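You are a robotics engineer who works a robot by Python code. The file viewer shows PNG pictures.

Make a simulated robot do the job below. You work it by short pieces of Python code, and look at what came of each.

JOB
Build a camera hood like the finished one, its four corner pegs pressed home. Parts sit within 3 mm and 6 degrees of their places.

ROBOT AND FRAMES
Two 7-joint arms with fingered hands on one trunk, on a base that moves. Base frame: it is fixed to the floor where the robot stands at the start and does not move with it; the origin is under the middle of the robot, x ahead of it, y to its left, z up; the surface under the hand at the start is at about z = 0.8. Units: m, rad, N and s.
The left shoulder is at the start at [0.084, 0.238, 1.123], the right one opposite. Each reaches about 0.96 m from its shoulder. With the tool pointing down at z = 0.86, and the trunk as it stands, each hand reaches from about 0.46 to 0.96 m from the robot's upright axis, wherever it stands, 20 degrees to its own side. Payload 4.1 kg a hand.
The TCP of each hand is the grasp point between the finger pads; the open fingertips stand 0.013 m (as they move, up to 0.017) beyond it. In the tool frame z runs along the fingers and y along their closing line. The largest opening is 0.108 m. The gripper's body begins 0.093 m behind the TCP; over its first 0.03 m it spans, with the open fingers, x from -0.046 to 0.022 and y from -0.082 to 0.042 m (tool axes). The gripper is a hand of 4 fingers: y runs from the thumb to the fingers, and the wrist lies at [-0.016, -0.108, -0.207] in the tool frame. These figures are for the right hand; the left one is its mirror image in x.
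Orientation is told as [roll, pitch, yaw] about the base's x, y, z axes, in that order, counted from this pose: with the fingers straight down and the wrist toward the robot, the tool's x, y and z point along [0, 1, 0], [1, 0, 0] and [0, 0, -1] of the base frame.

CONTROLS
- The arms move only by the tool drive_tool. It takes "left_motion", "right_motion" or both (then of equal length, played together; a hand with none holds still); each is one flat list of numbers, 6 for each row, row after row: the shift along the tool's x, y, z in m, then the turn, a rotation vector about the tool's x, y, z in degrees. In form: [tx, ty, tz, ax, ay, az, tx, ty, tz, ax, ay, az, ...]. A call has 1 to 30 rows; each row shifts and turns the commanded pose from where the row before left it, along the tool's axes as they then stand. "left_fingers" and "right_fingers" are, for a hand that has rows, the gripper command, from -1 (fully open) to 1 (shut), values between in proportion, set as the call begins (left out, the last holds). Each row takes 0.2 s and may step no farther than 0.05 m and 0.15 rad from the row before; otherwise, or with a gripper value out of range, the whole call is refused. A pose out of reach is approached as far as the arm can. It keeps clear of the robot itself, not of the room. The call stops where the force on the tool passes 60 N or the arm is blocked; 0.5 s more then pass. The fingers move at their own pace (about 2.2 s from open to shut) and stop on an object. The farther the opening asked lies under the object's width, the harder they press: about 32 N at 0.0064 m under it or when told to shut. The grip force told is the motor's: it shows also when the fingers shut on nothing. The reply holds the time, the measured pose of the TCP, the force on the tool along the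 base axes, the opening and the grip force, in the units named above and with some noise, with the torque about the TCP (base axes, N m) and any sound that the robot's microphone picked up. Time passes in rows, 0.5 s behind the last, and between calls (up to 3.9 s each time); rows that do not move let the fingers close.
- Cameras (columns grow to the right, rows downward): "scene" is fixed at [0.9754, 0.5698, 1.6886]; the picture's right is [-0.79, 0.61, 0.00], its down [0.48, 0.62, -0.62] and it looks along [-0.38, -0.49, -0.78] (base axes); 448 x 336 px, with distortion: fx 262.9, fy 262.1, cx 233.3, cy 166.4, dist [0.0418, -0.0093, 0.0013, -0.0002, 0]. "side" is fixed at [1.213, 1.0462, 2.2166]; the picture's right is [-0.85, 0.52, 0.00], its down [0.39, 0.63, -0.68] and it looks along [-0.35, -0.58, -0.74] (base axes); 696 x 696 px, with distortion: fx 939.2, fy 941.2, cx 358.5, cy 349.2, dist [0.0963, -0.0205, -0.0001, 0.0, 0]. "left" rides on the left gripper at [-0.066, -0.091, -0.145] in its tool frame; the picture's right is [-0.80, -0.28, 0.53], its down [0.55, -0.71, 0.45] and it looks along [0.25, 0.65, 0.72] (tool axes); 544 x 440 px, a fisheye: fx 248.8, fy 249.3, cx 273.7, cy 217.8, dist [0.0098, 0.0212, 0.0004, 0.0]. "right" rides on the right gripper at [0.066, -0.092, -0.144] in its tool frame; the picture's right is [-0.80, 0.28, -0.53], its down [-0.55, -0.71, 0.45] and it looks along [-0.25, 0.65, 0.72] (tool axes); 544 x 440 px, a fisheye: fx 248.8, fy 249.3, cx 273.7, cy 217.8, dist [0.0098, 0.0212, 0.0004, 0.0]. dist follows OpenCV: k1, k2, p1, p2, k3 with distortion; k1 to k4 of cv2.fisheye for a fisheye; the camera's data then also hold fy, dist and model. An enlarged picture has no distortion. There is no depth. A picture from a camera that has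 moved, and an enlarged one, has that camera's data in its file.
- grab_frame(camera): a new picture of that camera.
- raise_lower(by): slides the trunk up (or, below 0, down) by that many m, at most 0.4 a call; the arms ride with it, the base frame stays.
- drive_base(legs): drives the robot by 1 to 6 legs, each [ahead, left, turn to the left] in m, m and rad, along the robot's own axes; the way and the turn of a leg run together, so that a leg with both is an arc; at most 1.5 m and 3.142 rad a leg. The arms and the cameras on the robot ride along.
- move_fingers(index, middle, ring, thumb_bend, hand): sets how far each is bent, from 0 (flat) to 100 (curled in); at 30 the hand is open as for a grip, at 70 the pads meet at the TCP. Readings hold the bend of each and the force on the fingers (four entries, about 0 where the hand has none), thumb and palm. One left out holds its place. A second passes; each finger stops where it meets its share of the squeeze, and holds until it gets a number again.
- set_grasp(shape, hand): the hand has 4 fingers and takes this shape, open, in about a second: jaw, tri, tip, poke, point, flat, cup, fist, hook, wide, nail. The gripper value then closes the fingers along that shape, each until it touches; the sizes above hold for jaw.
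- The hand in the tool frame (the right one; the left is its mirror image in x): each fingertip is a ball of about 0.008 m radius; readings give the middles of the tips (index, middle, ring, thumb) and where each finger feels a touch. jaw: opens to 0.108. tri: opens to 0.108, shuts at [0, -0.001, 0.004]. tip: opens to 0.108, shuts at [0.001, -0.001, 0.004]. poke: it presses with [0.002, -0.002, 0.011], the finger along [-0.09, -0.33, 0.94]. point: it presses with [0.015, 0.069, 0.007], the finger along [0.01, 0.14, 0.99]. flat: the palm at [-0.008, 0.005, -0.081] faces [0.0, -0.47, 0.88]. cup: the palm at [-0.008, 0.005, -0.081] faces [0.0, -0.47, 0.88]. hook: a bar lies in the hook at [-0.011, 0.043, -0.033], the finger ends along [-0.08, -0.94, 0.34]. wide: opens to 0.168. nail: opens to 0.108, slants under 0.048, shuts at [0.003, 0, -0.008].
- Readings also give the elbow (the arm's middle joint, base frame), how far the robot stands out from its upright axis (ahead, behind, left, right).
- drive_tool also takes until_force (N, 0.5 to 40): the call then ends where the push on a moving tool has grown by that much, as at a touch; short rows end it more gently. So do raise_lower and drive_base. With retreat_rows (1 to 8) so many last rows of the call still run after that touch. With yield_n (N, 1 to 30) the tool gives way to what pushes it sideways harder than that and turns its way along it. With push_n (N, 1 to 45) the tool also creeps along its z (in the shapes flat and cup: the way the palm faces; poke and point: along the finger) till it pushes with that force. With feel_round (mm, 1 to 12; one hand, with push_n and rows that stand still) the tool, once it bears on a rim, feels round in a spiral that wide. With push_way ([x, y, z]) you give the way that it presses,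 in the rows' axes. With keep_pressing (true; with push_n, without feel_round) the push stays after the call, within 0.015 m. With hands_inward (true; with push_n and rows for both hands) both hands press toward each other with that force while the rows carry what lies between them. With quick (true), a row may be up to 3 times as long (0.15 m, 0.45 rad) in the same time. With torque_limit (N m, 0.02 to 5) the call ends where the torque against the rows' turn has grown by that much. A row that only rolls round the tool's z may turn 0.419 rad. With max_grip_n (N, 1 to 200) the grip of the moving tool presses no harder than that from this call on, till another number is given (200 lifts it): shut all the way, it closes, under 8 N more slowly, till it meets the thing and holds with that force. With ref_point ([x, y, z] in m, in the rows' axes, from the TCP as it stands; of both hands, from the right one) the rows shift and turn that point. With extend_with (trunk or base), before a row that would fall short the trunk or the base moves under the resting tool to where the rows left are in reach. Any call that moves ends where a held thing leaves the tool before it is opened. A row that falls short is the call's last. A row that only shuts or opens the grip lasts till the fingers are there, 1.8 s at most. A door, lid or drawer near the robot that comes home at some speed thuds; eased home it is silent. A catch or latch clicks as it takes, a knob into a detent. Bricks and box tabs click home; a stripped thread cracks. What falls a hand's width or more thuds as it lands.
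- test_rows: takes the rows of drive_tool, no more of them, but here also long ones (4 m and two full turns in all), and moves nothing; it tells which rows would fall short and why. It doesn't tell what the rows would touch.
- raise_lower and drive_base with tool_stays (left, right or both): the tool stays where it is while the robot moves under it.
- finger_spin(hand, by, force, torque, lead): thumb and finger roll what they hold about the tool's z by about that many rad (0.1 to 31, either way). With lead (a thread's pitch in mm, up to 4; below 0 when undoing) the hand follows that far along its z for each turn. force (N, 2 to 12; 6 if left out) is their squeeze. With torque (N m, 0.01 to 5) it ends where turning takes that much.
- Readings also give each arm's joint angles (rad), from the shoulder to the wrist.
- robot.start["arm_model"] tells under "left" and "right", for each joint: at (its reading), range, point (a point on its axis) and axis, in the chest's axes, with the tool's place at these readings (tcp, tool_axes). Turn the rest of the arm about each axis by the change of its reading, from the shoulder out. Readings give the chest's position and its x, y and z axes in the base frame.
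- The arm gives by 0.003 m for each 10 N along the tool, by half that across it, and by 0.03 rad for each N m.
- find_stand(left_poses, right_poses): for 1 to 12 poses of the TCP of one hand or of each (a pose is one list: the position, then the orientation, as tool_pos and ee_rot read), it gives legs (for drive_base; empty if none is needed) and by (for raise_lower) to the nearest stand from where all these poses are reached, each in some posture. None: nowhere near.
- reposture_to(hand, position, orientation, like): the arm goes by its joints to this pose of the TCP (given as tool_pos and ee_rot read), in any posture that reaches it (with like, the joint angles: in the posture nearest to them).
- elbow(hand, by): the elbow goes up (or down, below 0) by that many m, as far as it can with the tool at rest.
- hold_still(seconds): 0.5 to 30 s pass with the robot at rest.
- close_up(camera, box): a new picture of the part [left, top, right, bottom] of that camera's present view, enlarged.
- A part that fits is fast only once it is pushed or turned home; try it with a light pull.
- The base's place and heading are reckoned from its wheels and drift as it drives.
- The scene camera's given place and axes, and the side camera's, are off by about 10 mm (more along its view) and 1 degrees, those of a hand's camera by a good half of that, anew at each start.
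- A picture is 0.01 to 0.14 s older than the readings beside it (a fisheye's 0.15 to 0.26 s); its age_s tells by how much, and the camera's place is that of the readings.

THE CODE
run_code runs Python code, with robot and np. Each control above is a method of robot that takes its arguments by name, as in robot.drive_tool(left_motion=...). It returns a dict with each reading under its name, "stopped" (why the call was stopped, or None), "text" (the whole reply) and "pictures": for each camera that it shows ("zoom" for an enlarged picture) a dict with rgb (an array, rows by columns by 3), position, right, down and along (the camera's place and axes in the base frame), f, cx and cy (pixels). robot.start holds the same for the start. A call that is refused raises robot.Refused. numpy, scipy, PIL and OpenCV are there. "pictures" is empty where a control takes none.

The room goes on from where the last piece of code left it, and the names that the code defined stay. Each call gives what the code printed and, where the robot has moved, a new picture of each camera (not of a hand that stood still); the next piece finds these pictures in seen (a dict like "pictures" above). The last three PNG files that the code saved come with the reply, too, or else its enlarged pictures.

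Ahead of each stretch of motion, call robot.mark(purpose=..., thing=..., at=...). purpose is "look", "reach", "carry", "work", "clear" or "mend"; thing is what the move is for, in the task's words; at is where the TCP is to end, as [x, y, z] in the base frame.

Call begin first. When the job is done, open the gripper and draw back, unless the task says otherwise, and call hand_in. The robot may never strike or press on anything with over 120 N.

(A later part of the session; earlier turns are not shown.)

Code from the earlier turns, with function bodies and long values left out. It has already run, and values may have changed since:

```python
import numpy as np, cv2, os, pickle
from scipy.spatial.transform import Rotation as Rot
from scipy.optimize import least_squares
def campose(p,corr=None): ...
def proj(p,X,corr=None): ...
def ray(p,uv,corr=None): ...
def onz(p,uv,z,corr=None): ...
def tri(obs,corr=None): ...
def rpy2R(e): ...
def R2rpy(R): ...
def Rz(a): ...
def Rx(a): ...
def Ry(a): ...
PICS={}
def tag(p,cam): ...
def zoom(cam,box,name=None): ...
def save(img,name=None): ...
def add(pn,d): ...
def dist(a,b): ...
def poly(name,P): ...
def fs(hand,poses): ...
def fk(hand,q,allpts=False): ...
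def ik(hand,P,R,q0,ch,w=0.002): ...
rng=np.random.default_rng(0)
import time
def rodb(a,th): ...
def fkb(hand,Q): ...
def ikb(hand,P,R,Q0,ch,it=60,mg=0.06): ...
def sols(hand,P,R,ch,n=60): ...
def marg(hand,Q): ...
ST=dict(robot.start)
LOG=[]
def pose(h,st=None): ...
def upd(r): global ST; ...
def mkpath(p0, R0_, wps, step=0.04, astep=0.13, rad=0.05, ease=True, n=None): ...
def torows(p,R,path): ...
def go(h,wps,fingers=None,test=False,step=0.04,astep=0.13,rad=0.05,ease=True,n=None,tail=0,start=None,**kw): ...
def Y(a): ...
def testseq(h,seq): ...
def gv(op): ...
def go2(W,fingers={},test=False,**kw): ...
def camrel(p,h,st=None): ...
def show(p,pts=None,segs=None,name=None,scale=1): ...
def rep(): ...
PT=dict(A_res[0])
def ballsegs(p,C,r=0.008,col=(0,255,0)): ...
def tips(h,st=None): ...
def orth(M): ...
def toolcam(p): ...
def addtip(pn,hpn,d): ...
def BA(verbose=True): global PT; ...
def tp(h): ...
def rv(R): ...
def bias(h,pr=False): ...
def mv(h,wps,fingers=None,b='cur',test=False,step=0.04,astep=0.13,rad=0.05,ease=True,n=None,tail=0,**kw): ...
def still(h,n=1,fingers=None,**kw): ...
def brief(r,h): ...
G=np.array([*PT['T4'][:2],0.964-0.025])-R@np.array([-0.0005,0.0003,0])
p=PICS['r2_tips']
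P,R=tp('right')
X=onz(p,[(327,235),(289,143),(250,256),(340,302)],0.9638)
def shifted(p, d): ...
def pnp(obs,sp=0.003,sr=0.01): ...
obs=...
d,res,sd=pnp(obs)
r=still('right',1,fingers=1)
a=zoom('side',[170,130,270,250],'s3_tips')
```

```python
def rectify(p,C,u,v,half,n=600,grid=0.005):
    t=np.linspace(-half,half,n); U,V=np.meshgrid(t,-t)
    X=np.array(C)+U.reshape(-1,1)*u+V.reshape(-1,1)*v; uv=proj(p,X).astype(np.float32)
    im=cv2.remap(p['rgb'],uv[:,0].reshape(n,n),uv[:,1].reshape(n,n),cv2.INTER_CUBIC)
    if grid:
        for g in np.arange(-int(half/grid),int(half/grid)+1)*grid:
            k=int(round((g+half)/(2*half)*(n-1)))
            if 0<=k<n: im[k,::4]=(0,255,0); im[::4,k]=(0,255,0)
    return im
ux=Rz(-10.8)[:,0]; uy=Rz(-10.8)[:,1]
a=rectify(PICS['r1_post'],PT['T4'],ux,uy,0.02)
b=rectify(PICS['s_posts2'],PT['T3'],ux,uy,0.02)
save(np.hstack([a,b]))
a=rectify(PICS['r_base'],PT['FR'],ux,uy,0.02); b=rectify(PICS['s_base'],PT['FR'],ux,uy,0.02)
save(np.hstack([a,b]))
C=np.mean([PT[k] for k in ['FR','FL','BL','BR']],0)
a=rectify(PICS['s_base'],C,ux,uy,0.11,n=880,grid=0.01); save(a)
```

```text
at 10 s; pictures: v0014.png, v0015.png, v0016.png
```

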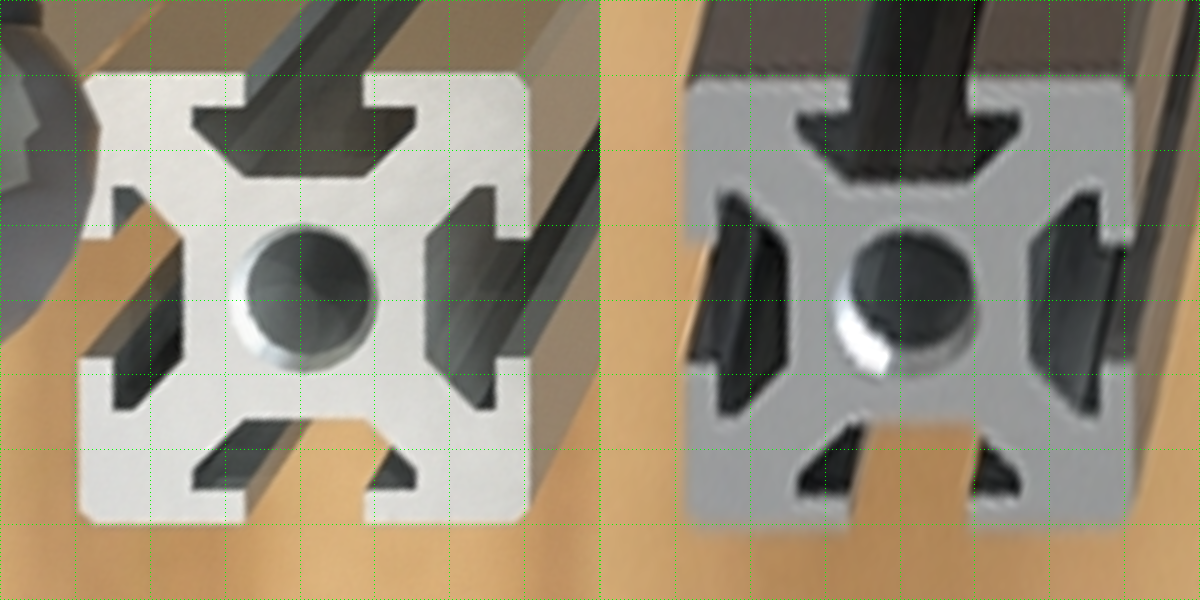

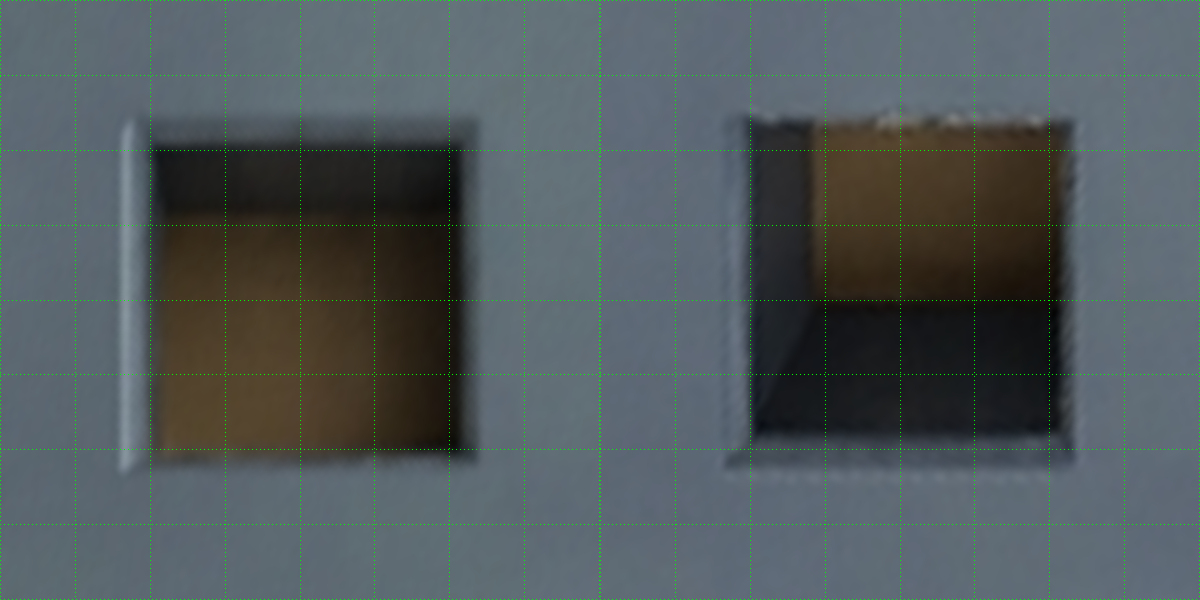

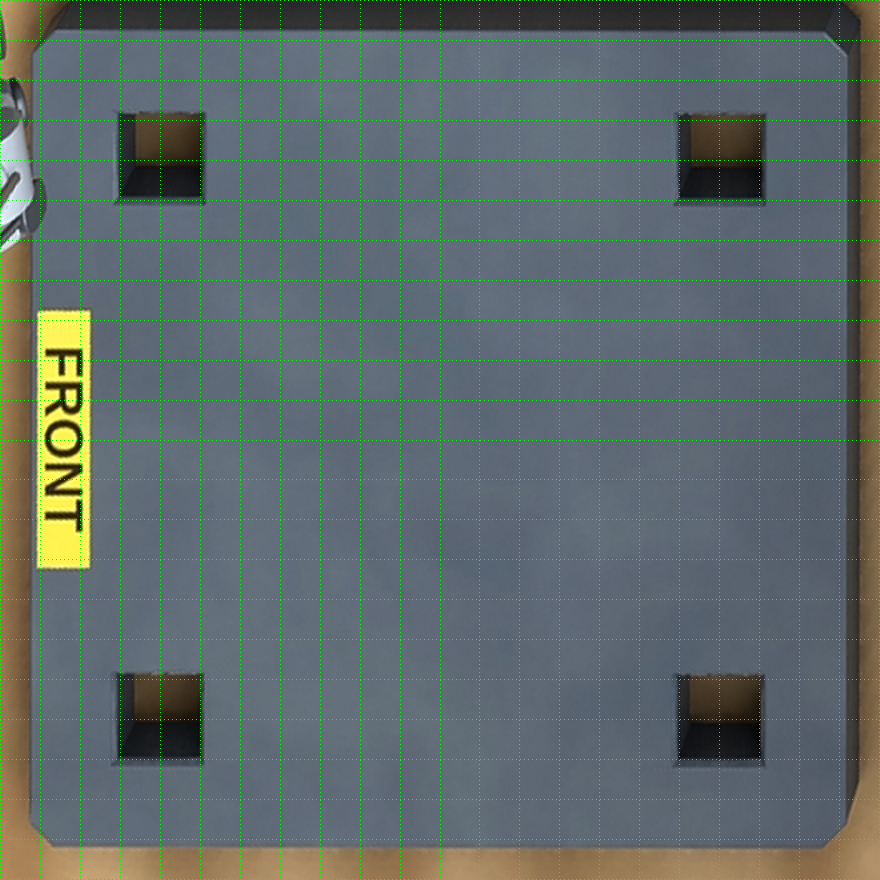

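```python
lib2=r'''
def profile(c=0.001):
    q=[(0.015,-0.015+c),(0.015,-0.004),(0.0128,-0.004),(0.0128,-0.0075),(0.0115,-0.0075),(0.008,-0.004),(0.008,0.004),(0.0115,0.0075),(0.0128,0.0075),(0.0128,0.004),(0.015,0.004),(0.015,0.015-c)]
    out=[]
    for k in range(4):
        M=Rz(90*k)[:2,:2]; out+=[M@np.array(v) for v in q]
    return np.array(out)
def rect(a,b,c=0):
    if c: return np.array([(a,-b+c),(a,b-c),(a-c,b),(-a+c,b),(-a,b-c),(-a,-b+c),(-a+c,-b),(a-c,-b)])
    return np.array([(a,-b),(a,b),(-a,b),(-a,-b)])
def circ(r,n=24,c=(0,0)): t=np.arange(n)*2*np.pi/n; return np.c_[c[0]+r*np.cos(t),c[1]+r*np.sin(t)]
class Shape:
    def __init__(s): s.pr=[]; s.E=[]
    def prism(s,poly,z0,z1,R=np.eye(3),t=np.zeros(3),edges=True,caps=(1,1),minlen=0.0015):
        s.pr.append((poly,z0,z1,R,np.array(t,float)))
        if not edges: return s
        n=len(poly); d=np.roll(poly,-1,0)-poly; L=np.linalg.norm(d,axis=1); N=np.c_[d[:,1],-d[:,0],np.zeros(n)]/L[:,None]
        T=lambda v,z:R@np.r_[v,z]+t
        for i in range(n):
            j=(i+1)%n
            if np.cross(np.r_[d[i-1],0],np.r_[d[i],0])[2]>0: s.E.append((T(poly[i],z0),T(poly[i],z1),R@N[i-1],R@N[i],0))
            if L[i]>minlen:
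                if caps[1]: s.E.append((T(poly[i],z1),T(poly[j],z1),R@N[i],R[:,2],0))
                if caps[0]: s.E.append((T(poly[i],z0),T(poly[j],z0),R@N[i],-R[:,2],0))
        return s
    def mark(s,poly,z,up=np.array([0,0,1.])):
        for i in range(len(poly)): s.E.append((np.r_[poly[i],z],np.r_[poly[(i+1)%len(poly)],z],up,up,1))
        return s
def blocked(X,o,ob):
    P,R,sh=ob['P'],ob['R'],ob['sh']; out=np.zeros(len(X),bool)
    Xl=(X-P)@R; ol=(o-P)@R
    for poly,z0,z1,Q,t in sh.pr:
        A=(Xl-t)@Q; B=(ol-t)@Q; D=B-A; D/=np.linalg.norm(D,axis=1)[:,None]; dz=np.where(np.abs(D[:,2])<1e-9,1e-9,D[:,2])
        ta=(z0+1e-4-A[:,2])/dz; tb=(z1-1e-4-A[:,2])/dz; t0=np.maximum(np.minimum(ta,tb),0.0006); t1=np.minimum(np.maximum(ta,tb),np.linalg.norm(B-A,axis=1))
        k=np.where((t1>t0)&~out)[0]
        if not len(k): continue
        a=A[k,:2]+D[k,:2]*t0[k,None]; e=D[k,:2]*(t1-t0)[k,None]
        c=poly[None]; f=(np.roll(poly,-1,0)-poly)[None]; w=c-a[:,None]
        den=e[:,None,0]*f[...,1]-e[:,None,1]*f[...,0]; den=np.where(np.abs(den)<1e-15,1e-15,den)
        u=(w[...,0]*f[...,1]-w[...,1]*f[...,0])/den; v=(w[...,0]*e[:,None,1]-w[...,1]*e[:,None,0])/den
        hit=((u>0)&(u<1)&(v>=0)&(v<=1)).any(1)
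        y0=c[...,1]; y1=y0+f[...,1]; cr=((y0>a[:,None,1])!=(y1>a[:,None,1]))&(a[:,None,0]<c[...,0]+(a[:,None,1]-y0)*f[...,0]/np.where(np.abs(f[...,1])<1e-15,1e-15,f[...,1]))
        out[k]=hit|(cr.sum(1)%2==1)
    return out
def handballs(h,P,R,st):
    m=np.array([1 if h=='right' else -1,1,1]); F=np.array(st[h+'_fingertips'])*m; ch=[]
    T=F[3]; ch.append([(T,0.009),(T+[0,-0.007,-0.018],0.0135),(np.array([T[0]-0.003,0.55*T[1]-0.029,-0.05]),0.018),(np.array([-0.010,-0.052,-0.085]),0.025),(np.array([-0.012,-0.05,-0.12]),0.028)])
    for i in range(3):
        f=F[i]
        if f[2]>-0.03: ch.append([(f,0.009),(f+[0,0.008,-0.016],0.012),(np.array([f[0],0.7*f[1]+0.025,-0.042]),0.013),(np.array([f[0],0.022,-0.095]),0.014)])
        else: ch.append([(f,0.01),(np.array([f[0],0.025,-0.05]),0.014),(np.array([f[0],0.022,-0.095]),0.014)])
    ch.append([(np.array([-0.012,0.005,-0.11]),0.036),(np.array([-0.016,-0.05,-0.15]),0.038),(np.array([-0.016,-0.085,-0.19]),0.043)])
    out=[]
    for c in ch:
        for (a,ra),(b,rb) in zip(c[:-1],c[1:]):
            for t in np.linspace(0,1,6): out.append(np.r_[P+R@((a+(b-a)*t)*m),ra+(rb-ra)*t])
    w=P+R@(np.array([-0.016,-0.125,-0.23])*m); e=np.array(st[h+'_elbow'])
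    for t in np.linspace(0,1,14): out.append(np.r_[w+(e-w)*t,0.058])
    return np.array(out)
def ballblock(X,o,B):
    if B is None or not len(B): return np.zeros(len(X),bool)
    B=B[np.linalg.norm(B[:,:3]-o,axis=1)>B[:,3]]
    D=X-o; L=np.linalg.norm(D,axis=1); D=D/L[:,None]; C=B[:,:3]-o; t=np.clip(D@C.T,0,L[:,None])
    return ((C**2).sum(1)[None]-2*t*(D@C.T)+t*t<B[:,3]**2).any(1)
def samples(p,ob,objs,balls,sp=7,crease=True):
    o,Rc=campose(p); P,R=ob['P'],ob['R']; ol=(o-P)@R; H,Wd=p['rgb'].shape[:2]; S=[];D=[];Wt=[]
    for a,b,n1,n2,kind in ob['sh'].E:
        v=ol-(a+b)/2; dist=np.linalg.norm(v); v=v/dist; f1,f2=n1@v,n2@v
        if kind==1:
            if f1<0.15: continue
            w=1
        elif f1*f2<0: w=1
        elif crease and min(f1,f2)>0.08 and n1@n2<0.5: w=0.7
        else: continue
        if ((P+R@(a+b)/2-o)@Rc[:,2])<0.25*dist: continue
        U=proj(p,np.array([P+R@a,P+R@b])); L=np.linalg.norm(U[1]-U[0])
        if L<3: continue
        n=int(min(max(1,(L-4)//sp),40)); t=(np.arange(n)+0.5)/n; t=0.5+(t-0.5)*max(0.2,(L-6)/L)
        S+=list(a+(b-a)*t[:,None]); D+=[(b-a)/np.linalg.norm(b-a)]*n; Wt+=[w]*n
    if not S: return np.zeros((0,3)),np.zeros((0,3)),np.zeros(0)
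    S,D,Wt=np.array(S),np.array(D),np.array(Wt); X=P+S@R.T; U=proj(p,X)
    k=(U[:,0]>4)&(U[:,0]<Wd-5)&(U[:,1]>4)&(U[:,1]<H-5); S,D,Wt,X=S[k],D[k],Wt[k],X[k]
    if not len(S): return S,D,Wt
    k=~ballblock(X,o,balls)
    for q in objs:
        if k.any(): k[k]=~blocked(X[k],o,q)
    return S[k],D[k],Wt[k]
def grads(p):
    if '_g' not in p:
        im=np.sqrt(p['rgb'].astype(np.float32)/255+0.01)*255; im=cv2.GaussianBlur(im,(0,0),1.0)
        p['_g']=(cv2.Sobel(im,cv2.CV_32F,1,0,ksize=3)/8,cv2.Sobel(im,cv2.CV_32F,0,1,ksize=3)/8)
    return p['_g']
def gmag(p,U,N):
    gx,gy=grads(p); x=U[...,0].astype(np.float32); y=U[...,1].astype(np.float32)
    a=cv2.remap(gx,x,y,cv2.INTER_LINEAR); b=cv2.remap(gy,x,y,cv2.INTER_LINEAR)
    g=np.linalg.norm(a*N[:,None,0,None]+b*N[:,None,1,None],axis=2); t=np.linalg.norm(-a*N[:,None,1,None]+b*N[:,None,0,None],axis=2)
    return np.maximum(g-t,0)/np.sqrt(3)
def uvn(p,X,D):
    U=proj(p,X); T=proj(p,X+D*1e-4)-U; T/=np.linalg.norm(T,axis=1)[:,None]+1e-12; return U,np.c_[-T[:,1],T[:,0]]
def search(p,U,N,w,thr=1.0):
    s=np.arange(-w,w+0.01,0.5); g=gmag(p,U[:,None]+N[:,None]*s[None,:,None],N)
    pk=np.zeros_like(g,bool); pk[:,1:-1]=(g[:,1:-1]>=g[:,:-2])&(g[:,1:-1]>g[:,2:])&(g[:,1:-1]>thr)
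    sc=np.where(pk,np.sqrt(g)*np.exp(-0.5*(s/(0.6*w))**2),0); i=sc.argmax(1); ok=sc.max(1)>0; i=np.clip(i,1,len(s)-2); r=np.arange(len(U))
    a,b,c=g[r,i-1],g[r,i],g[r,i+1]; den=a-2*b+c; off=s[i]+0.25*(a-c)/np.where(np.abs(den)<1e-6,-1e-6,den)
    return U+N*np.where(ok,off,0)[:,None],ok,b
def moved(p,d,C):
    Q=Rot.from_rotvec(d[3:]).as_matrix(); q=dict(p); q['position']=C+d[:3]+Q@(np.array(p['position'])-C)
    for k in ['right','down','along']: q[k]=Q@np.array(p[k])
    return q
'''
open('lib2.py','w').write(lib2); exec(lib2)
def mkshapes(H=0.149,RL=0.109):
    SH={}
    SH['post']=Shape().prism(profile(),0,H).prism(rect(0.01,0.01),-0.011,0,edges=False).mark(circ(0.0049,16),H)
    b=Shape().prism(rect(0.102,0.102,0.006),-0.014,0,caps=(0,1)).mark(rect(0.0065,0.032)+[-0.094,0],0.0003)
    for sx in(-1,1):
        for sy in(-1,1): b.mark(rect(0.0104,0.0104)+[0.07*sx,0.07*sy],-0.0012)
    b.pr=[(rect(0.102,0.102,0.006),-0.014,-0.0013,np.eye(3),np.zeros(3))]
    SH['base']=b
    Q=np.array([[0,0,1],[1,0,0],[0,1,0.]])
    SH['rail']=Shape().prism(profile(),-RL/2,RL/2,Q)
    return SH
SH=mkshapes()
OBJ={'base':dict(P=C.copy(),R=Rz(-10.9),sh=SH['base'])}
def fit(groups,free,use,wins=(12,8,5,3,3),balls=None,pr=True,occl=None,sp=7,extra=None):
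    """groups: {key:(pics,centre,sigma6 or None,d0)}; free: {obj:sigma6} (base axes, about ob['P']+R*piv); use: objects whose edges count"""
    gk=[k for k in groups if groups[k][2] is not None]; ok=list(free); O0={k:(OBJ[k]['P'].copy(),OBJ[k]['R'].copy()) for k in OBJ}
    sig=np.concatenate([groups[k][2] for k in gk]+[free[k] for k in ok]); x=np.zeros(len(sig))
    for i,k in enumerate(gk):
        if len(groups[k])>3: x[6*i:6*i+6]=groups[k][3]/groups[k][2]
    def state(x):
        d=x*sig; ps={}; ob=dict(O0)
        for k,g in groups.items(): ps[k]=[moved(p,d[6*gk.index(k):6*gk.index(k)+6],g[1]) for p in g[0]] if k in gk else g[0]
        for i,k in enumerate(ok):
            e=d[6*(len(gk)+i):6*(len(gk)+i)+6]; P,R=O0[k]; c=P+R@OBJ[k].get('piv',np.zeros(3)); Q=Rot.from_rotvec(e[3:]).as_matrix(); ob[k]=(c+e[:3]+Q@(P-c),Q@R)
        return ps,ob
    for g in groups.values():
        for p in g[0]: grads(p)
    for w in wins:
        ps,ob=state(x); cur={k:dict(OBJ[k],P=ob[k][0],R=ob[k][1]) for k in OBJ}; M=[]
        for k in groups:
            for j,p in enumerate(ps[k]):
                for u in use:
                    S,D,Wt=samples(p,cur[u],[cur[q] for q in (occl or cur)],balls,sp)
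                    if not len(S): continue
                    U,N=uvn(p,ob[u][0]+S@ob[u][1].T,D@ob[u][1].T); T,good,g=search(p,U,N,w)
                    if good.any(): M.append((k,j,u,S[good],T[good],N[good],(Wt*np.minimum(1,g/4))[good],len(S)))
        def f(x):
            ps,ob=state(x); out=[x*1.0]
            for k,j,u,S,T,N,Wt,n in M:
                r=((proj(ps[k][j],ob[u][0]+S@ob[u][1].T)-T)*N).sum(1); c=max(0.7,w/4); out.append(0.5*Wt*c*np.sign(r)*np.sqrt(np.log1p((r/c)**2)))
            if extra: out.append(extra(ps,ob,x*sig))
            return np.concatenate(out)
        s=least_squares(f,x,max_nfev=12,diff_step=None,x_scale=1.0); x=s.x
    ps,ob=state(x); sd=np.sqrt(np.diag(np.linalg.inv(s.jac.T@s.jac)))*sig; d=x*sig
    for k in ok: OBJ[k]['P'],OBJ[k]['R']=ob[k]
    res={k:d[6*i:6*i+6] for i,k in enumerate(gk+ok)}
    if pr:
        for i,k in enumerate(gk+ok): print(' ',k,'d',np.round(res[k][:3]*1000,2),np.round(np.degrees(res[k][3:]),2),'sd',np.round(sd[6*i:6*i+3]*1000,2),np.round(np.degrees(sd[6*i+3:6*i+6]),2))
        print('  ',' '.join('%s%d/%s:%d/%d~%.1f'%(k,j,u,len(S),n,np.median(np.abs(((proj(ps[k][j],ob[u][0]+S@ob[u][1].T)-T)*N).sum(1)))) for k,j,u,S,T,N,Wt,n in M))
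    return ps,res
def overlay(p,use,balls=None,showballs=False,occl=None):
    im=p['rgb'].copy(); cols=[(0,255,0),(255,0,255),(0,255,255),(255,60,60),(255,255,0)]
    for i,u in enumerate(use):
        S,D,Wt=samples(p,OBJ[u],[OBJ[q] for q in (occl or OBJ)],balls,5)
        if len(S):
            for a in np.round(proj(p,OBJ[u]['P']+S@OBJ[u]['R'].T)).astype(int): im[a[1],a[0]]=cols[i%5]; im[a[1]+1,a[0]]=cols[i%5]
    if showballs:
        H,Wd=im.shape[:2]; g=np.array([(x,y) for y in range(0,H,8) for x in range(0,Wd,8)]); o,d=ray(p,g); k=ballblock(o+d*3,o,balls)
        for x,y in g[k]: im[y:y+2,x:x+2]=(255,0,0)
    return im
def hcat(ims):
    H=max(i.shape[0] for i in ims); return np.hstack([np.pad(i,((0,H-i.shape[0]),(0,0),(0,0))) for i in ims])
FIXS=np.array([.001,.001,.001,1e-4,1e-4,1e-4]); HS=np.array([.002,.002,.002,.003,.003,.003])
g={'s':([PICS['s_base']],C,None),'c':([PICS['c_base']],C,FIXS),'r':([PICS['r_base']],toolcam(PICS['r_base'])[0],HS),'l':([PICS['l_base']],toolcam(PICS['l_base'])[0],HS),'l1':([PICS['l1_base']],toolcam(PICS['l1_base'])[0],HS)}
t0=time.time()
ps,res=fit(g,{'base':np.array([.002,.002,.0001,1e-4,1e-4,.01])},['base'],wins=(5,3,3)); print(time.time()-t0,OBJ['base']['P'],rv(OBJ['base']['R']))
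save(hcat([overlay(ps['s'][0],['base']),overlay(ps['r'][0],['base'])]))
p=PICS['r3_tips']; B=handballs('right',*tp('right'),ST); save(hcat([overlay(p,[],B,True),overlay(PICS['s3_tips'],[],B,True)]))
```

```text
c d [-0.53  0.19  0.08] [0. 0. 0.] sd [0.69 0.69 0.88] [0.01 0.01 0.01]
  r d [-0.01  0.54 -1.25] [ 0.02  0.08 -0.02] sd [0.85 0.59 0.88] [0.12 0.14 0.1 ]
  l d [ 0.17 -0.62 -1.58] [ 0.02  0.05 -0.  ] sd [0.81 0.7  0.99] [0.14 0.14 0.11]
  l1 d [-0.45 -0.75 -0.98] [-0.02  0.06 -0.  ] sd [0.68 0.71 0.83] [0.1  0.12 0.12]
  base d [-0.14  0.14  0.02] [-0.   -0.   -0.03] sd [0.11 0.15 0.1 ] [0.01 0.01 0.07]
   s0/base:280/281~0.4 c0/base:79/80~0.3 r0/base:242/242~0.3 l0/base:250/250~0.5 l10/base:174/203~0.3
1.426508903503418 [0.5982 0.1436 0.8164] [ -0.0005  -0.0002 -10.9253]
at 10 s; pictures: v0017.png, v0018.png
```

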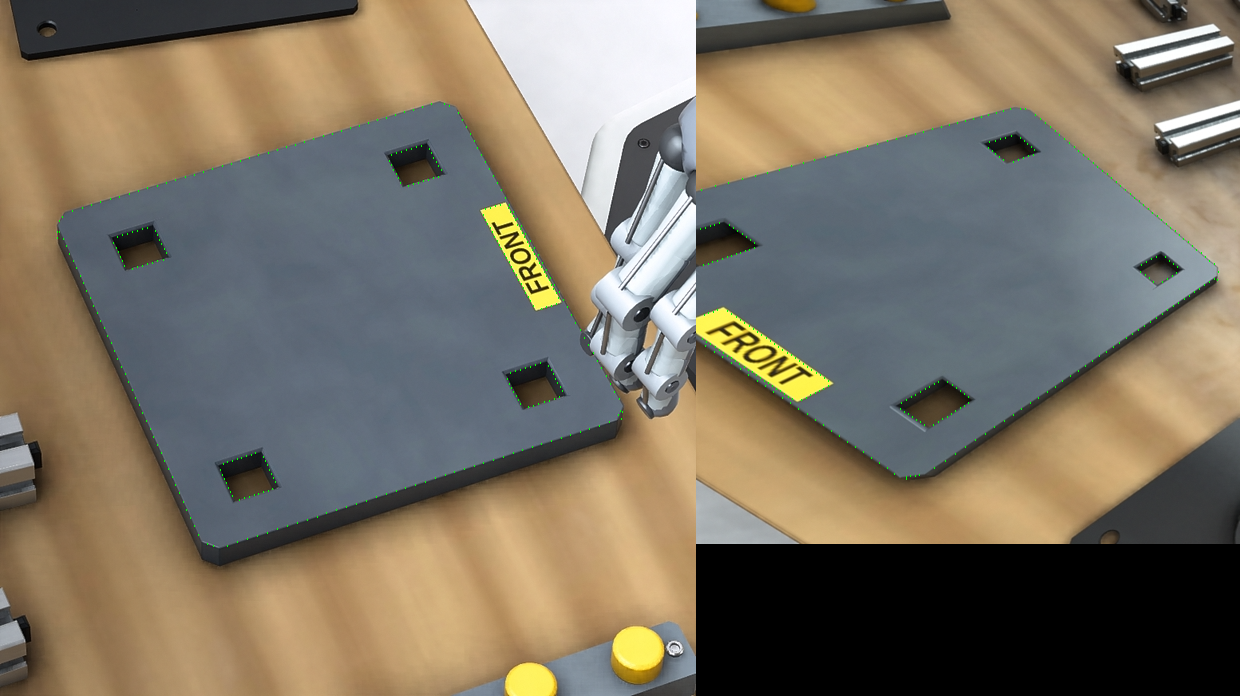

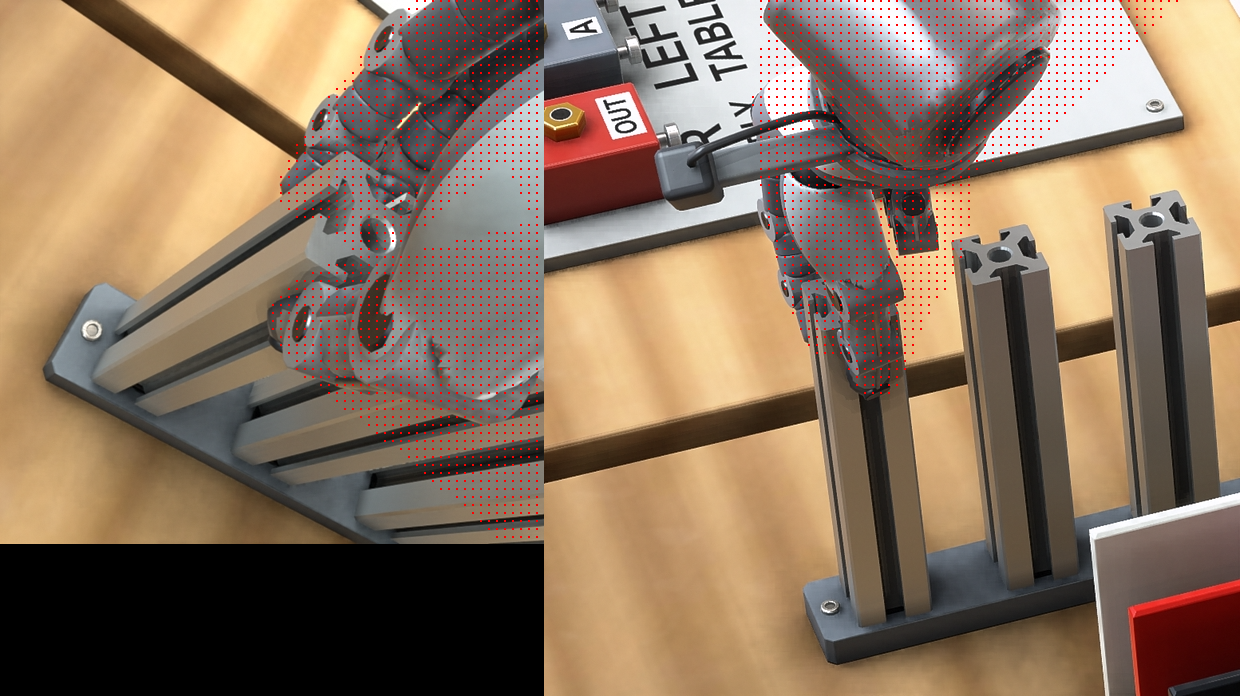

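```python
for k in ['T1','T2','T3','T4']: OBJ[k]=dict(P=np.r_[PT[k][:2],0.815],R=Rz(-10.8),sh=SH['post'],piv=np.array([0,0,0.1]))
B1=handballs('right',*toolcam(PICS['r1_post']),LOG[2])
g={'s':([PICS['s1_rack']],C,None),'r':([PICS['r1_post'],PICS['r1_post2']],toolcam(PICS['r1_post'])[0],HS)}
UP=np.array([.002,.002,.002,1e-4,1e-4,.02])
ps,res=fit(g,{k:UP for k in ['T1','T2','T3','T4']},['T1','T2','T3','T4'],wins=(6,4,3,3),balls=B1)
for k in ['T1','T2','T3','T4']: print(k,OBJ[k]['P'],rv(OBJ[k]['R']))
save(hcat([overlay(ps['s'][0],['T1','T2','T3','T4'],B1),overlay(ps['r'][0],['T4','T3','T2'],B1)]))
FREE=np.array([.003,.003,.003,.04,.04,.04])
Pt,Rt=tp('right')
g={'s':([PICS['s3_tips']],C,None),'r':([PICS['r3_tips'],zoom('right',[370,285,440,355])],Pt,HS,np.r_[0.0014,-0.0018,0.0015,0,0,0])}
OBJ['T4']['P']=OBJ['T4']['P']+0; OBJ['T4']['R']=Rot.from_rotvec(Rt[:,0]*np.radians(-1.2)).as_matrix()@OBJ['T4']['R']
print(rv(OBJ['T4']['R']))
ps,res=fit(g,{'T4':FREE},['T1','T2','T3','T4'],wins=(10,6,4,3,3),balls=B)
def inhand(k,h,d):
    P,R=tp(h); Q=Rot.from_rotvec(d[3:]).as_matrix(); P=P+d[:3]; R=Q@R
    return R.T@(OBJ[k]['P']-P),R.T@OBJ[k]['R']
IH=inhand('T4','right',res['r']); print(IH, OBJ['T4']['P'],rv(OBJ['T4']['R']))
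save(hcat([overlay(ps['s'][0],['T4','T3'],B),overlay(ps['r'][0],['T4','T3','T2'],B)]))
```

```text
r d [ 0.15 -0.41 -0.42] [ 0.09 -0.08  0.01] sd [0.34 0.67 0.67] [0.05 0.07 0.14]
  T1 d [ 0.63 -0.11 -0.12] [-0.   -0.    0.11] sd [0.38 0.72 0.63] [0.01 0.01 0.3 ]
  T2 d [ 0.69 -0.35 -0.06] [ 0.   -0.    0.05] sd [0.33 0.67 0.6 ] [0.01 0.01 0.3 ]
  T3 d [ 0.65 -0.22 -0.02] [-0.   -0.    0.07] sd [0.3  0.66 0.59] [0.01 0.01 0.32]
  T4 d [ 0.75 -0.09 -0.13] [-0.   -0.    0.06] sd [0.29 0.68 0.59] [0.01 0.01 0.25]
   s0/T1:278/312~0.2 s0/T2:247/280~0.2 s0/T3:278/282~0.2 s0/T4:276/282~0.2 r0/T1:1/1~2.5 r0/T2:90/93~0.2 r0/T3:210/210~0.2 r0/T4:356/362~0.2 r1/T1:167/167~0.2 r1/T2:99/99~0.2 r1/T3:2/2~0.1
T1 [ 0.4133 -0.5003  0.8149] [ -0.      -0.0001 -10.6872]
T2 [ 0.4723 -0.5114  0.8149] [  0.0001  -0.     -10.7483]
T3 [ 0.5313 -0.5225  0.815 ] [ -0.0001  -0.0001 -10.731 ]
T4 [ 0.5903 -0.5337  0.8149] [ -0.0003  -0.0001 -10.7369]
[ -1.1969   0.1112 -10.7358]
  r d [ 0.87 -2.   -0.78] [ 0.04 -0.15 -0.03] sd [0.23 0.29 0.46] [0.12 0.1  0.11]
  T4 d [0.8  2.46 0.78] [-1.19  0.13 -0.36] sd [0.15 0.33 0.39] [0.17 0.1  0.25]
   s0/T2:321/358~0.2 s0/T3:346/349~0.2 s0/T4:272/276~0.2 r0/T2:65/70~0.3 r0/T3:126/130~0.2 r0/T4:324/345~0.2
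(array([ 0.0006, -0.0015,  0.1244]), array([[ 1.    ,  0.0068,  0.0004],
       [ 0.0068, -0.9994, -0.0334],
       [ 0.0002,  0.0334, -0.9994]])) [ 0.5908 -0.5334  0.8157] [ -2.4001   0.1371 -11.0968]
at 10 s; pictures: v0019.png, v0020.png
```

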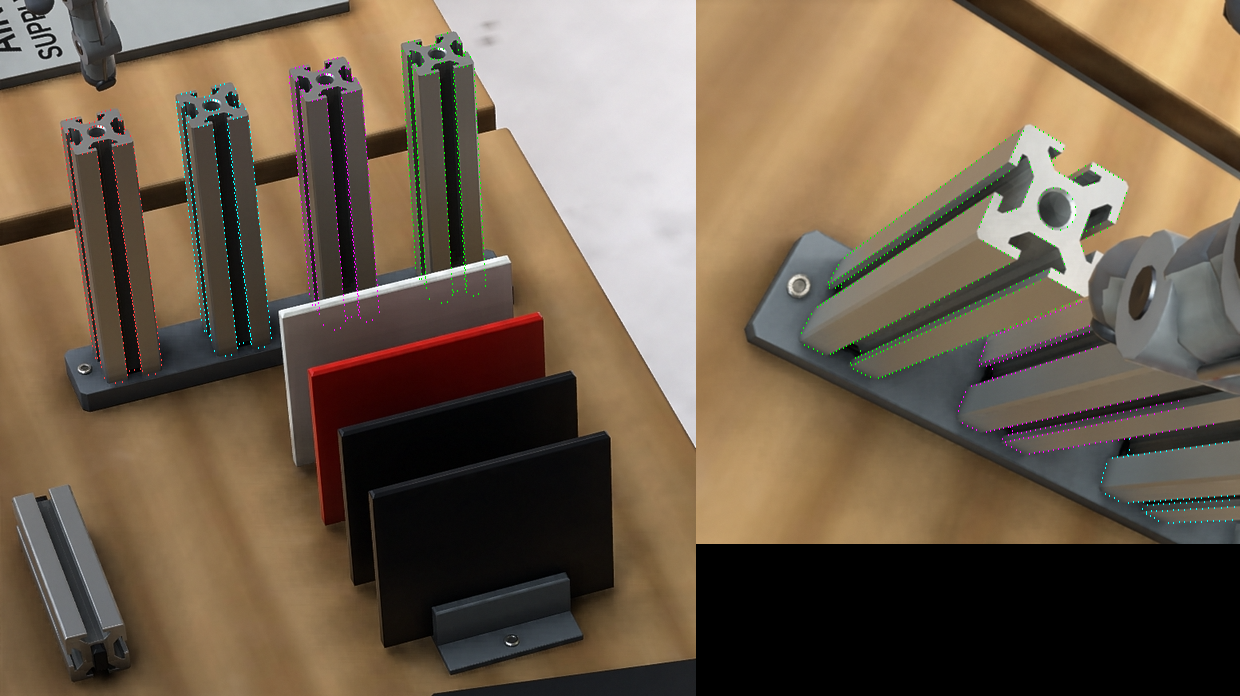

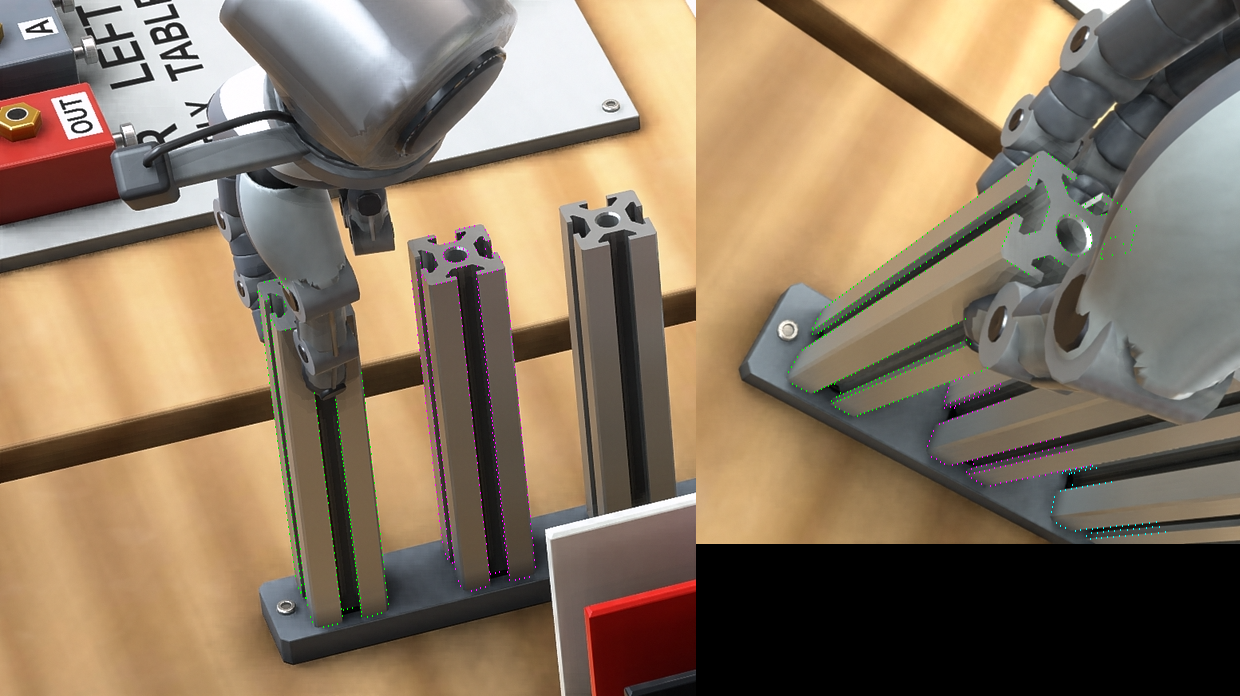

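```python
def sock(k):
    s={'FR':(-1,-1),'FL':(-1,1),'BL':(1,1),'BR':(1,-1)}[k]; return OBJ['base']['P']+OBJ['base']['R']@np.array([0.07*s[0],0.07*s[1],0])
def toolfor(P,R,IH):
    Rt=R@IH[1].T; return P-Rt@IH[0],Rt
def held(h,k,IH,d=np.zeros(6)):
    P,R=tp(h); R=Rot.from_rotvec(d[3:]).as_matrix()@R; P=P+d[:3]
    OBJ[k]['P']=P+R@IH[0]; OBJ[k]['R']=R@IH[1]
Rb=OBJ['base']['R']
Ph,Rh=toolfor(sock('BL')+[0,0,0.024],Rb@Rz(90),IH)
P,R=tp('right'); ax=OBJ['T4']['R'][:,2]
robot.mark(purpose='carry',thing='first post',at=list(map(float,Ph)))
r=mv('right',[(P+ax*0.02,R)],step=0.008,ease=False)
wps=[(P+[0.012,0.01,0.075],R),(np.array([0.645,-0.38,1.02]),Y(-80)),(Ph+[0,-0.03,0.05],Rh),(Ph,Rh)]
mv('right',wps,test=True)
r=mv('right',wps,rad=[0.03,0.08,0.04])
print(r['right_fingertips'],r['right_finger forces'])
held('right','T4',IH)
def boxof(cam,X,mg=6,minw=0):
    p=tag(robot.grab_frame(camera=cam)['pictures'][cam],cam); U=proj(p,np.array(X)); lo=U.min(0)-mg; hi=U.max(0)+mg; H,Wd=p['rgb'].shape[:2]
    c=(lo+hi)/2; hw=np.maximum((hi-lo)/2,minw/2); lo=np.maximum(c-hw,0); hi=np.minimum(c+hw,[Wd,H]); return [lo[0],lo[1],hi[0],hi[1]]
def cube(c,r): return np.array(c)+np.array([[i,j,k] for i in(-1,1) for j in(-1,1) for k in(-1,1)])*r
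def allballs(): return np.vstack([handballs(h,*tp(h),ST) for h in ['left','right']])
B=allballs()
zs=zoom('side',boxof('side',np.vstack([cube(OBJ['base']['P'],[.1,.1,0]),cube(sock('BL')+[0,0,.17],.02)])))
zr=zoom('right',boxof('right',np.vstack([cube(sock('BL')+[0,0,.01],[.035,.035,.02]),cube(sock('BL')+[0,0,.16],.02)])))
zr2=zoom('right',boxof('right',cube(sock('BL')+[0,0,.01],[.045,.045,.02])))
zl=zoom('left',boxof('left',np.vstack([cube(OBJ['base']['P'],[.1,.1,0]),cube(sock('BL')+[0,0,.12],.02)])))
save(hcat([overlay(zs,['T4','base'],B),overlay(zl,['T4','base'],B)])); save(hcat([overlay(zr,['T4','base'],B),overlay(zr2,['T4','base'],B)]))
```

```text
t=10.7 stop=None pos=[0.5924, -0.5326, 0.959] rot=[   0.17   -0.46 -100.67] F=[0.1, -0.7, -1.9] T=[0.01, 0.01, 0.0] open=0.0173 grip=31.7 right_touch: [[0.0075, 0.0092, 0.0044], [-0.0111, 0.0087, 0.0033], -, [-0.0027, -0.0203, 0.0036]]
22 rows: every row is in reach
t=16.3 stop=None pos=[0.6866, 0.1988, 0.9609] rot=[  0.11   1.95 -10.6 ] F=[-0.3, 1.0, -1.0] T=[0.0, -0.01, -0.01] open=0.0154 grip=31.8 right_touch: [[0.0099, 0.0082, 0.0044], [-0.0087, 0.0083, 0.0023], -, [-0.0021, -0.0192, 0.0027]]
[[0.0101, 0.0132, 0.004], [-0.0095, 0.0132, 0.0026], [-0.027, -0.0038, -0.0717], [-0.0016, -0.0187, 0.0018]] [13.2, 14.6, 0.1, 0.0, 41.6, 0.0]
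at 16 s; pictures: scene, right, side, v0021.png, v0022.png
```

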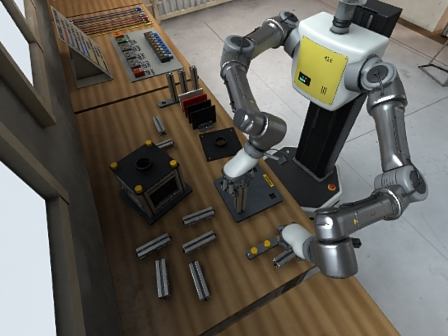

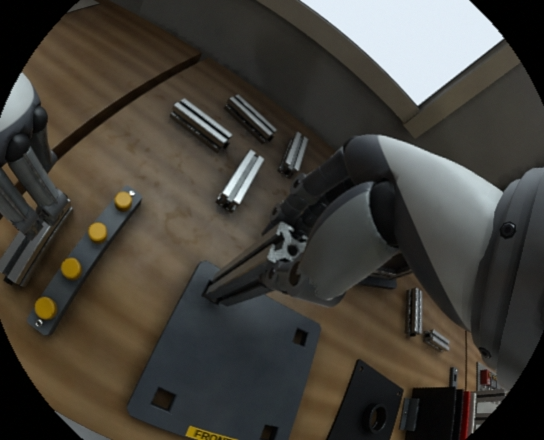

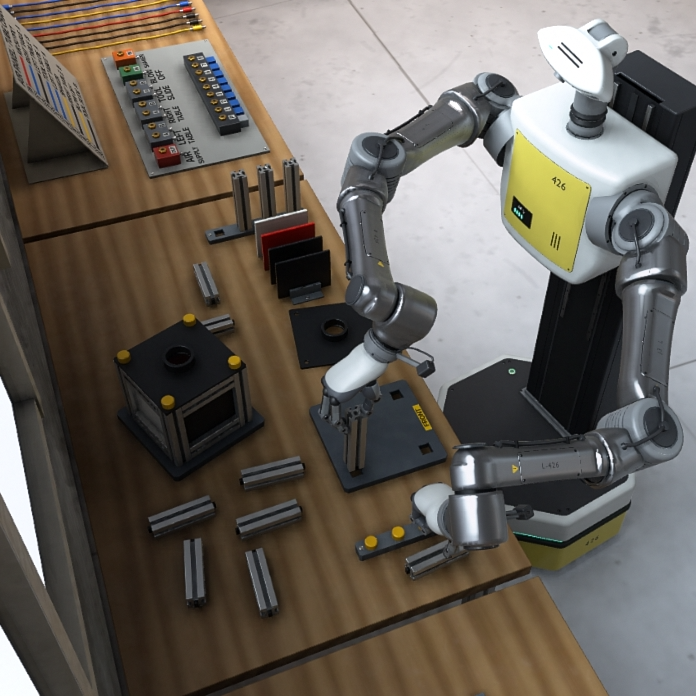

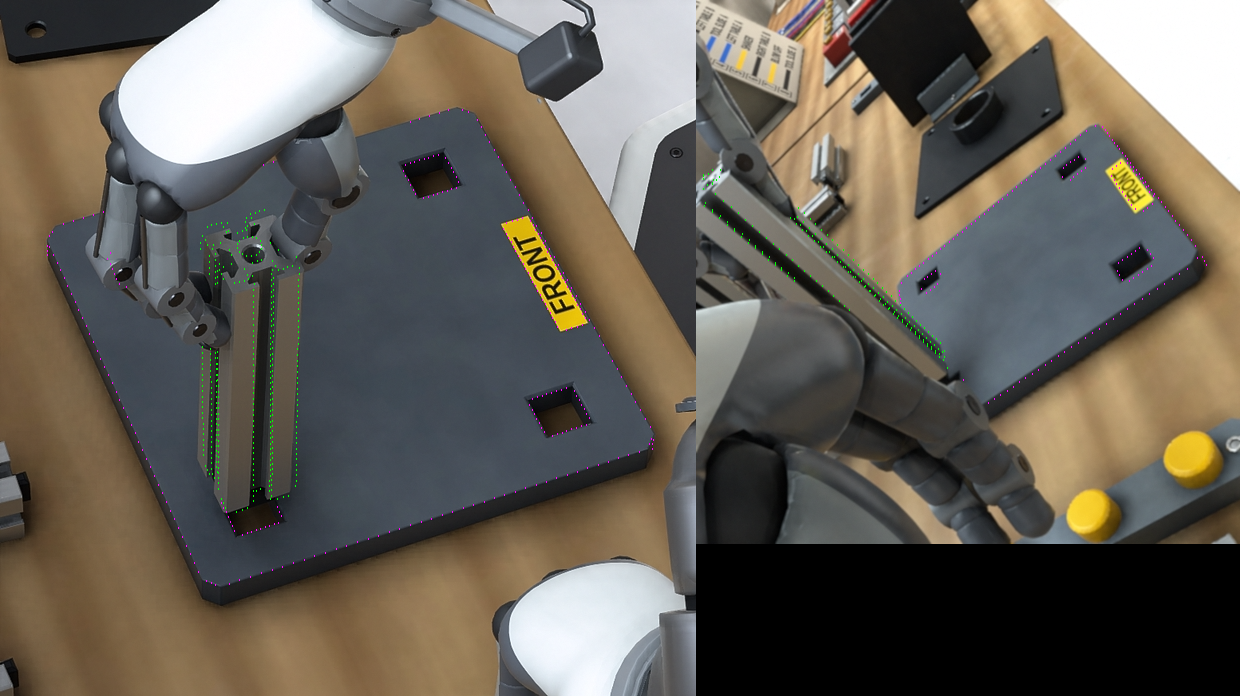

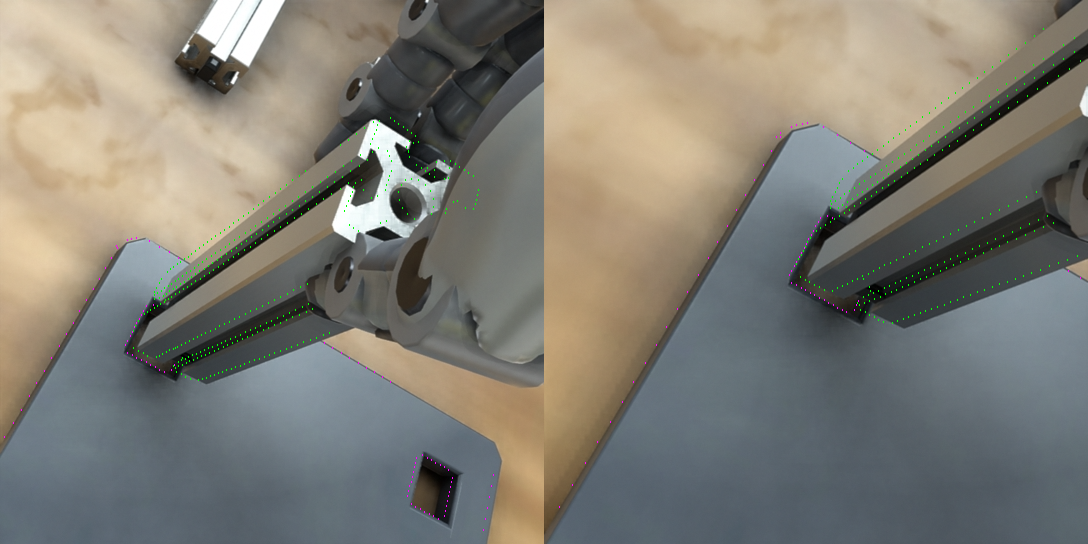

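```python
def coarse(k,pics,sig,balls,iters=7,n=250,occl=None,pr=True):
    ob=OBJ[k]; c=ob['P']+ob['R']@ob.get('piv',np.zeros(3)); dat=[]
    for p in pics:
        S,D,Wt=samples(p,ob,[OBJ[q] for q in (occl or OBJ)],balls,14)
        if len(S): X=ob['P']+S@ob['R'].T; U,N=uvn(p,X,D@ob['R'].T); dat.append((p,X,N,Wt))
    mu=np.zeros(6); Cv=np.eye(6); 
    def score(Z,wd):
        Q=Rot.from_rotvec(Z[:,3:]*sig[3:]).as_matrix(); sc=0; tot=0
        for p,X,N,Wt in dat:
            XX=np.einsum('nij,kj->nki',Q,X-c)+c+(Z[:,:3]*sig[:3])[:,None]; U=proj(p,XX.reshape(-1,3)).reshape(len(Z),-1,2).transpose(1,0,2)
            g=0
            for o in ([0] if wd==0 else [-wd,0,wd]): g=np.maximum(g,gmag(p,U+o*N[:,None],N))
            sc=sc+(np.minimum(g,6)*Wt[:,None]).sum(0); tot+=Wt.sum()
        return sc/tot-0.01*(Z**2).sum(1)
    for it in range(iters):
        Z=rng.multivariate_normal(mu,Cv,n*(4 if it==0 else 1)); Z[0]=mu; s=score(Z,2 if it<3 else 0); e=Z[np.argsort(-s)[:20]]
        Cv=0.3*Cv*(0.5)+0.7*np.cov(e.T)+1e-4*np.eye(6); w=np.linspace(2,0.3,20); mu=(e*w[:,None]).sum(0)/w.sum()
    d=mu*sig; Q=Rot.from_rotvec(d[3:]).as_matrix(); ob['P'],ob['R']=c+d[:3]+Q@(ob['P']-c),Q@ob['R']
    if pr: print('  coarse',k,np.round(d[:3]*1000,1),np.round(np.degrees(d[3:]),1),'score %.2f'%score(mu[None],0)[0])
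def relto(k,P,R):
    # error of object k against the pose P,R in the base plate's axes
    Rb=OBJ['base']['R']; return Rb.T@(OBJ[k]['P']-P)*1000, Rb.T@rv(OBJ[k]['R']@R.T)
zr3=zoom('right',boxof('right',cube(OBJ['base']['P'],[.09,.09,0])))
zc=zoom('scene',boxof('scene',np.vstack([cube(OBJ['base']['P'],[.1,.1,0]),cube(sock('BL')+[0,0,.17],.02)])))
Pt,Rt=tp('right')
g={'s':([zs],C,None),'c':([zc],C,FIXS),'r':([zr,zr2,zr3],Pt,HS),'l':([zl],tp('left')[0],HS)}
ps,res=fit(g,{},['base'],wins=(14,8,4),balls=B)
g={k:(v+(res[k],) if k in res else v) for k,v in g.items()}
held('right','T4',IH,res['r'])
coarse('T4',sum(ps.values(),[]),np.array([.002,.002,.001,.015,.015,.015]),B)
ps,res=fit(g,{'T4':FREE},['base','T4'],wins=(6,4,3),balls=B)
IH=inhand('T4','right',res['r']); print(IH); print(relto('T4',sock('BL'),Rb@Rz(90)))
save(hcat([overlay(ps['s'][0],['T4','base'],B),overlay(ps['r'][0],['T4','base'],B)]))
```

```text
c d [-1.24 -0.22  0.37] [0. 0. 0.] sd [0.42 0.44 0.8 ] [0.01 0.01 0.01]
  r d [ 0.95  0.93 -1.58] [0.18 0.07 0.02] sd [0.38 0.35 0.3 ] [0.1  0.12 0.06]
  l d [-0.65  1.49 -0.85] [-0.05  0.01 -0.07] sd [0.75 1.02 1.12] [0.12 0.13 0.12]
   s0/base:233/239~0.4 c0/base:128/130~0.3 r0/base:73/73~1.0 r1/base:53/55~2.3 r2/base:245/245~0.3 l0/base:135/135~0.3
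  coarse T4 [-1.  -0.5 -0.8] [-2.2 -0.6  0.9] score 5.27
  c d [-1.13 -0.25  0.42] [ 0.  0. -0.] sd [0.38 0.41 0.78] [0.01 0.01 0.01]
  r d [ 1.52  1.17 -1.74] [0.14 0.23 0.01] sd [0.23 0.16 0.23] [0.05 0.07 0.05]
  l d [-0.75  1.12 -1.2 ] [-0.07  0.   -0.06] sd [0.56 0.55 0.55] [0.09 0.08 0.12]
  T4 d [0.26 0.47 0.38] [-0.16  0.1   0.68] sd [0.11 0.16 0.25] [0.07 0.06 0.19]
   s0/base:226/238~0.4 s0/T4:272/276~0.4 c0/base:127/129~0.3 c0/T4:110/116~0.3 r0/base:73/75~0.6 r0/T4:307/331~0.2 r1/base:53/56~1.0 r1/T4:278/289~0.2 r2/base:247/247~0.4 r2/T4:85/98~0.2 l0/base:135/135~0.3 l0/T4:192/194~0.4
(array([-0.0035, -0.0008,  0.1246]), array([[ 0.9991, -0.021 ,  0.0371],
       [-0.0191, -0.9985, -0.052 ],
       [ 0.0382,  0.0513, -0.998 ]]))
(array([ 2.0623, -3.1897, 19.8395]), array([-1.9057, -0.8264,  1.4328]))
at 16 s; pictures: v0023.png
```

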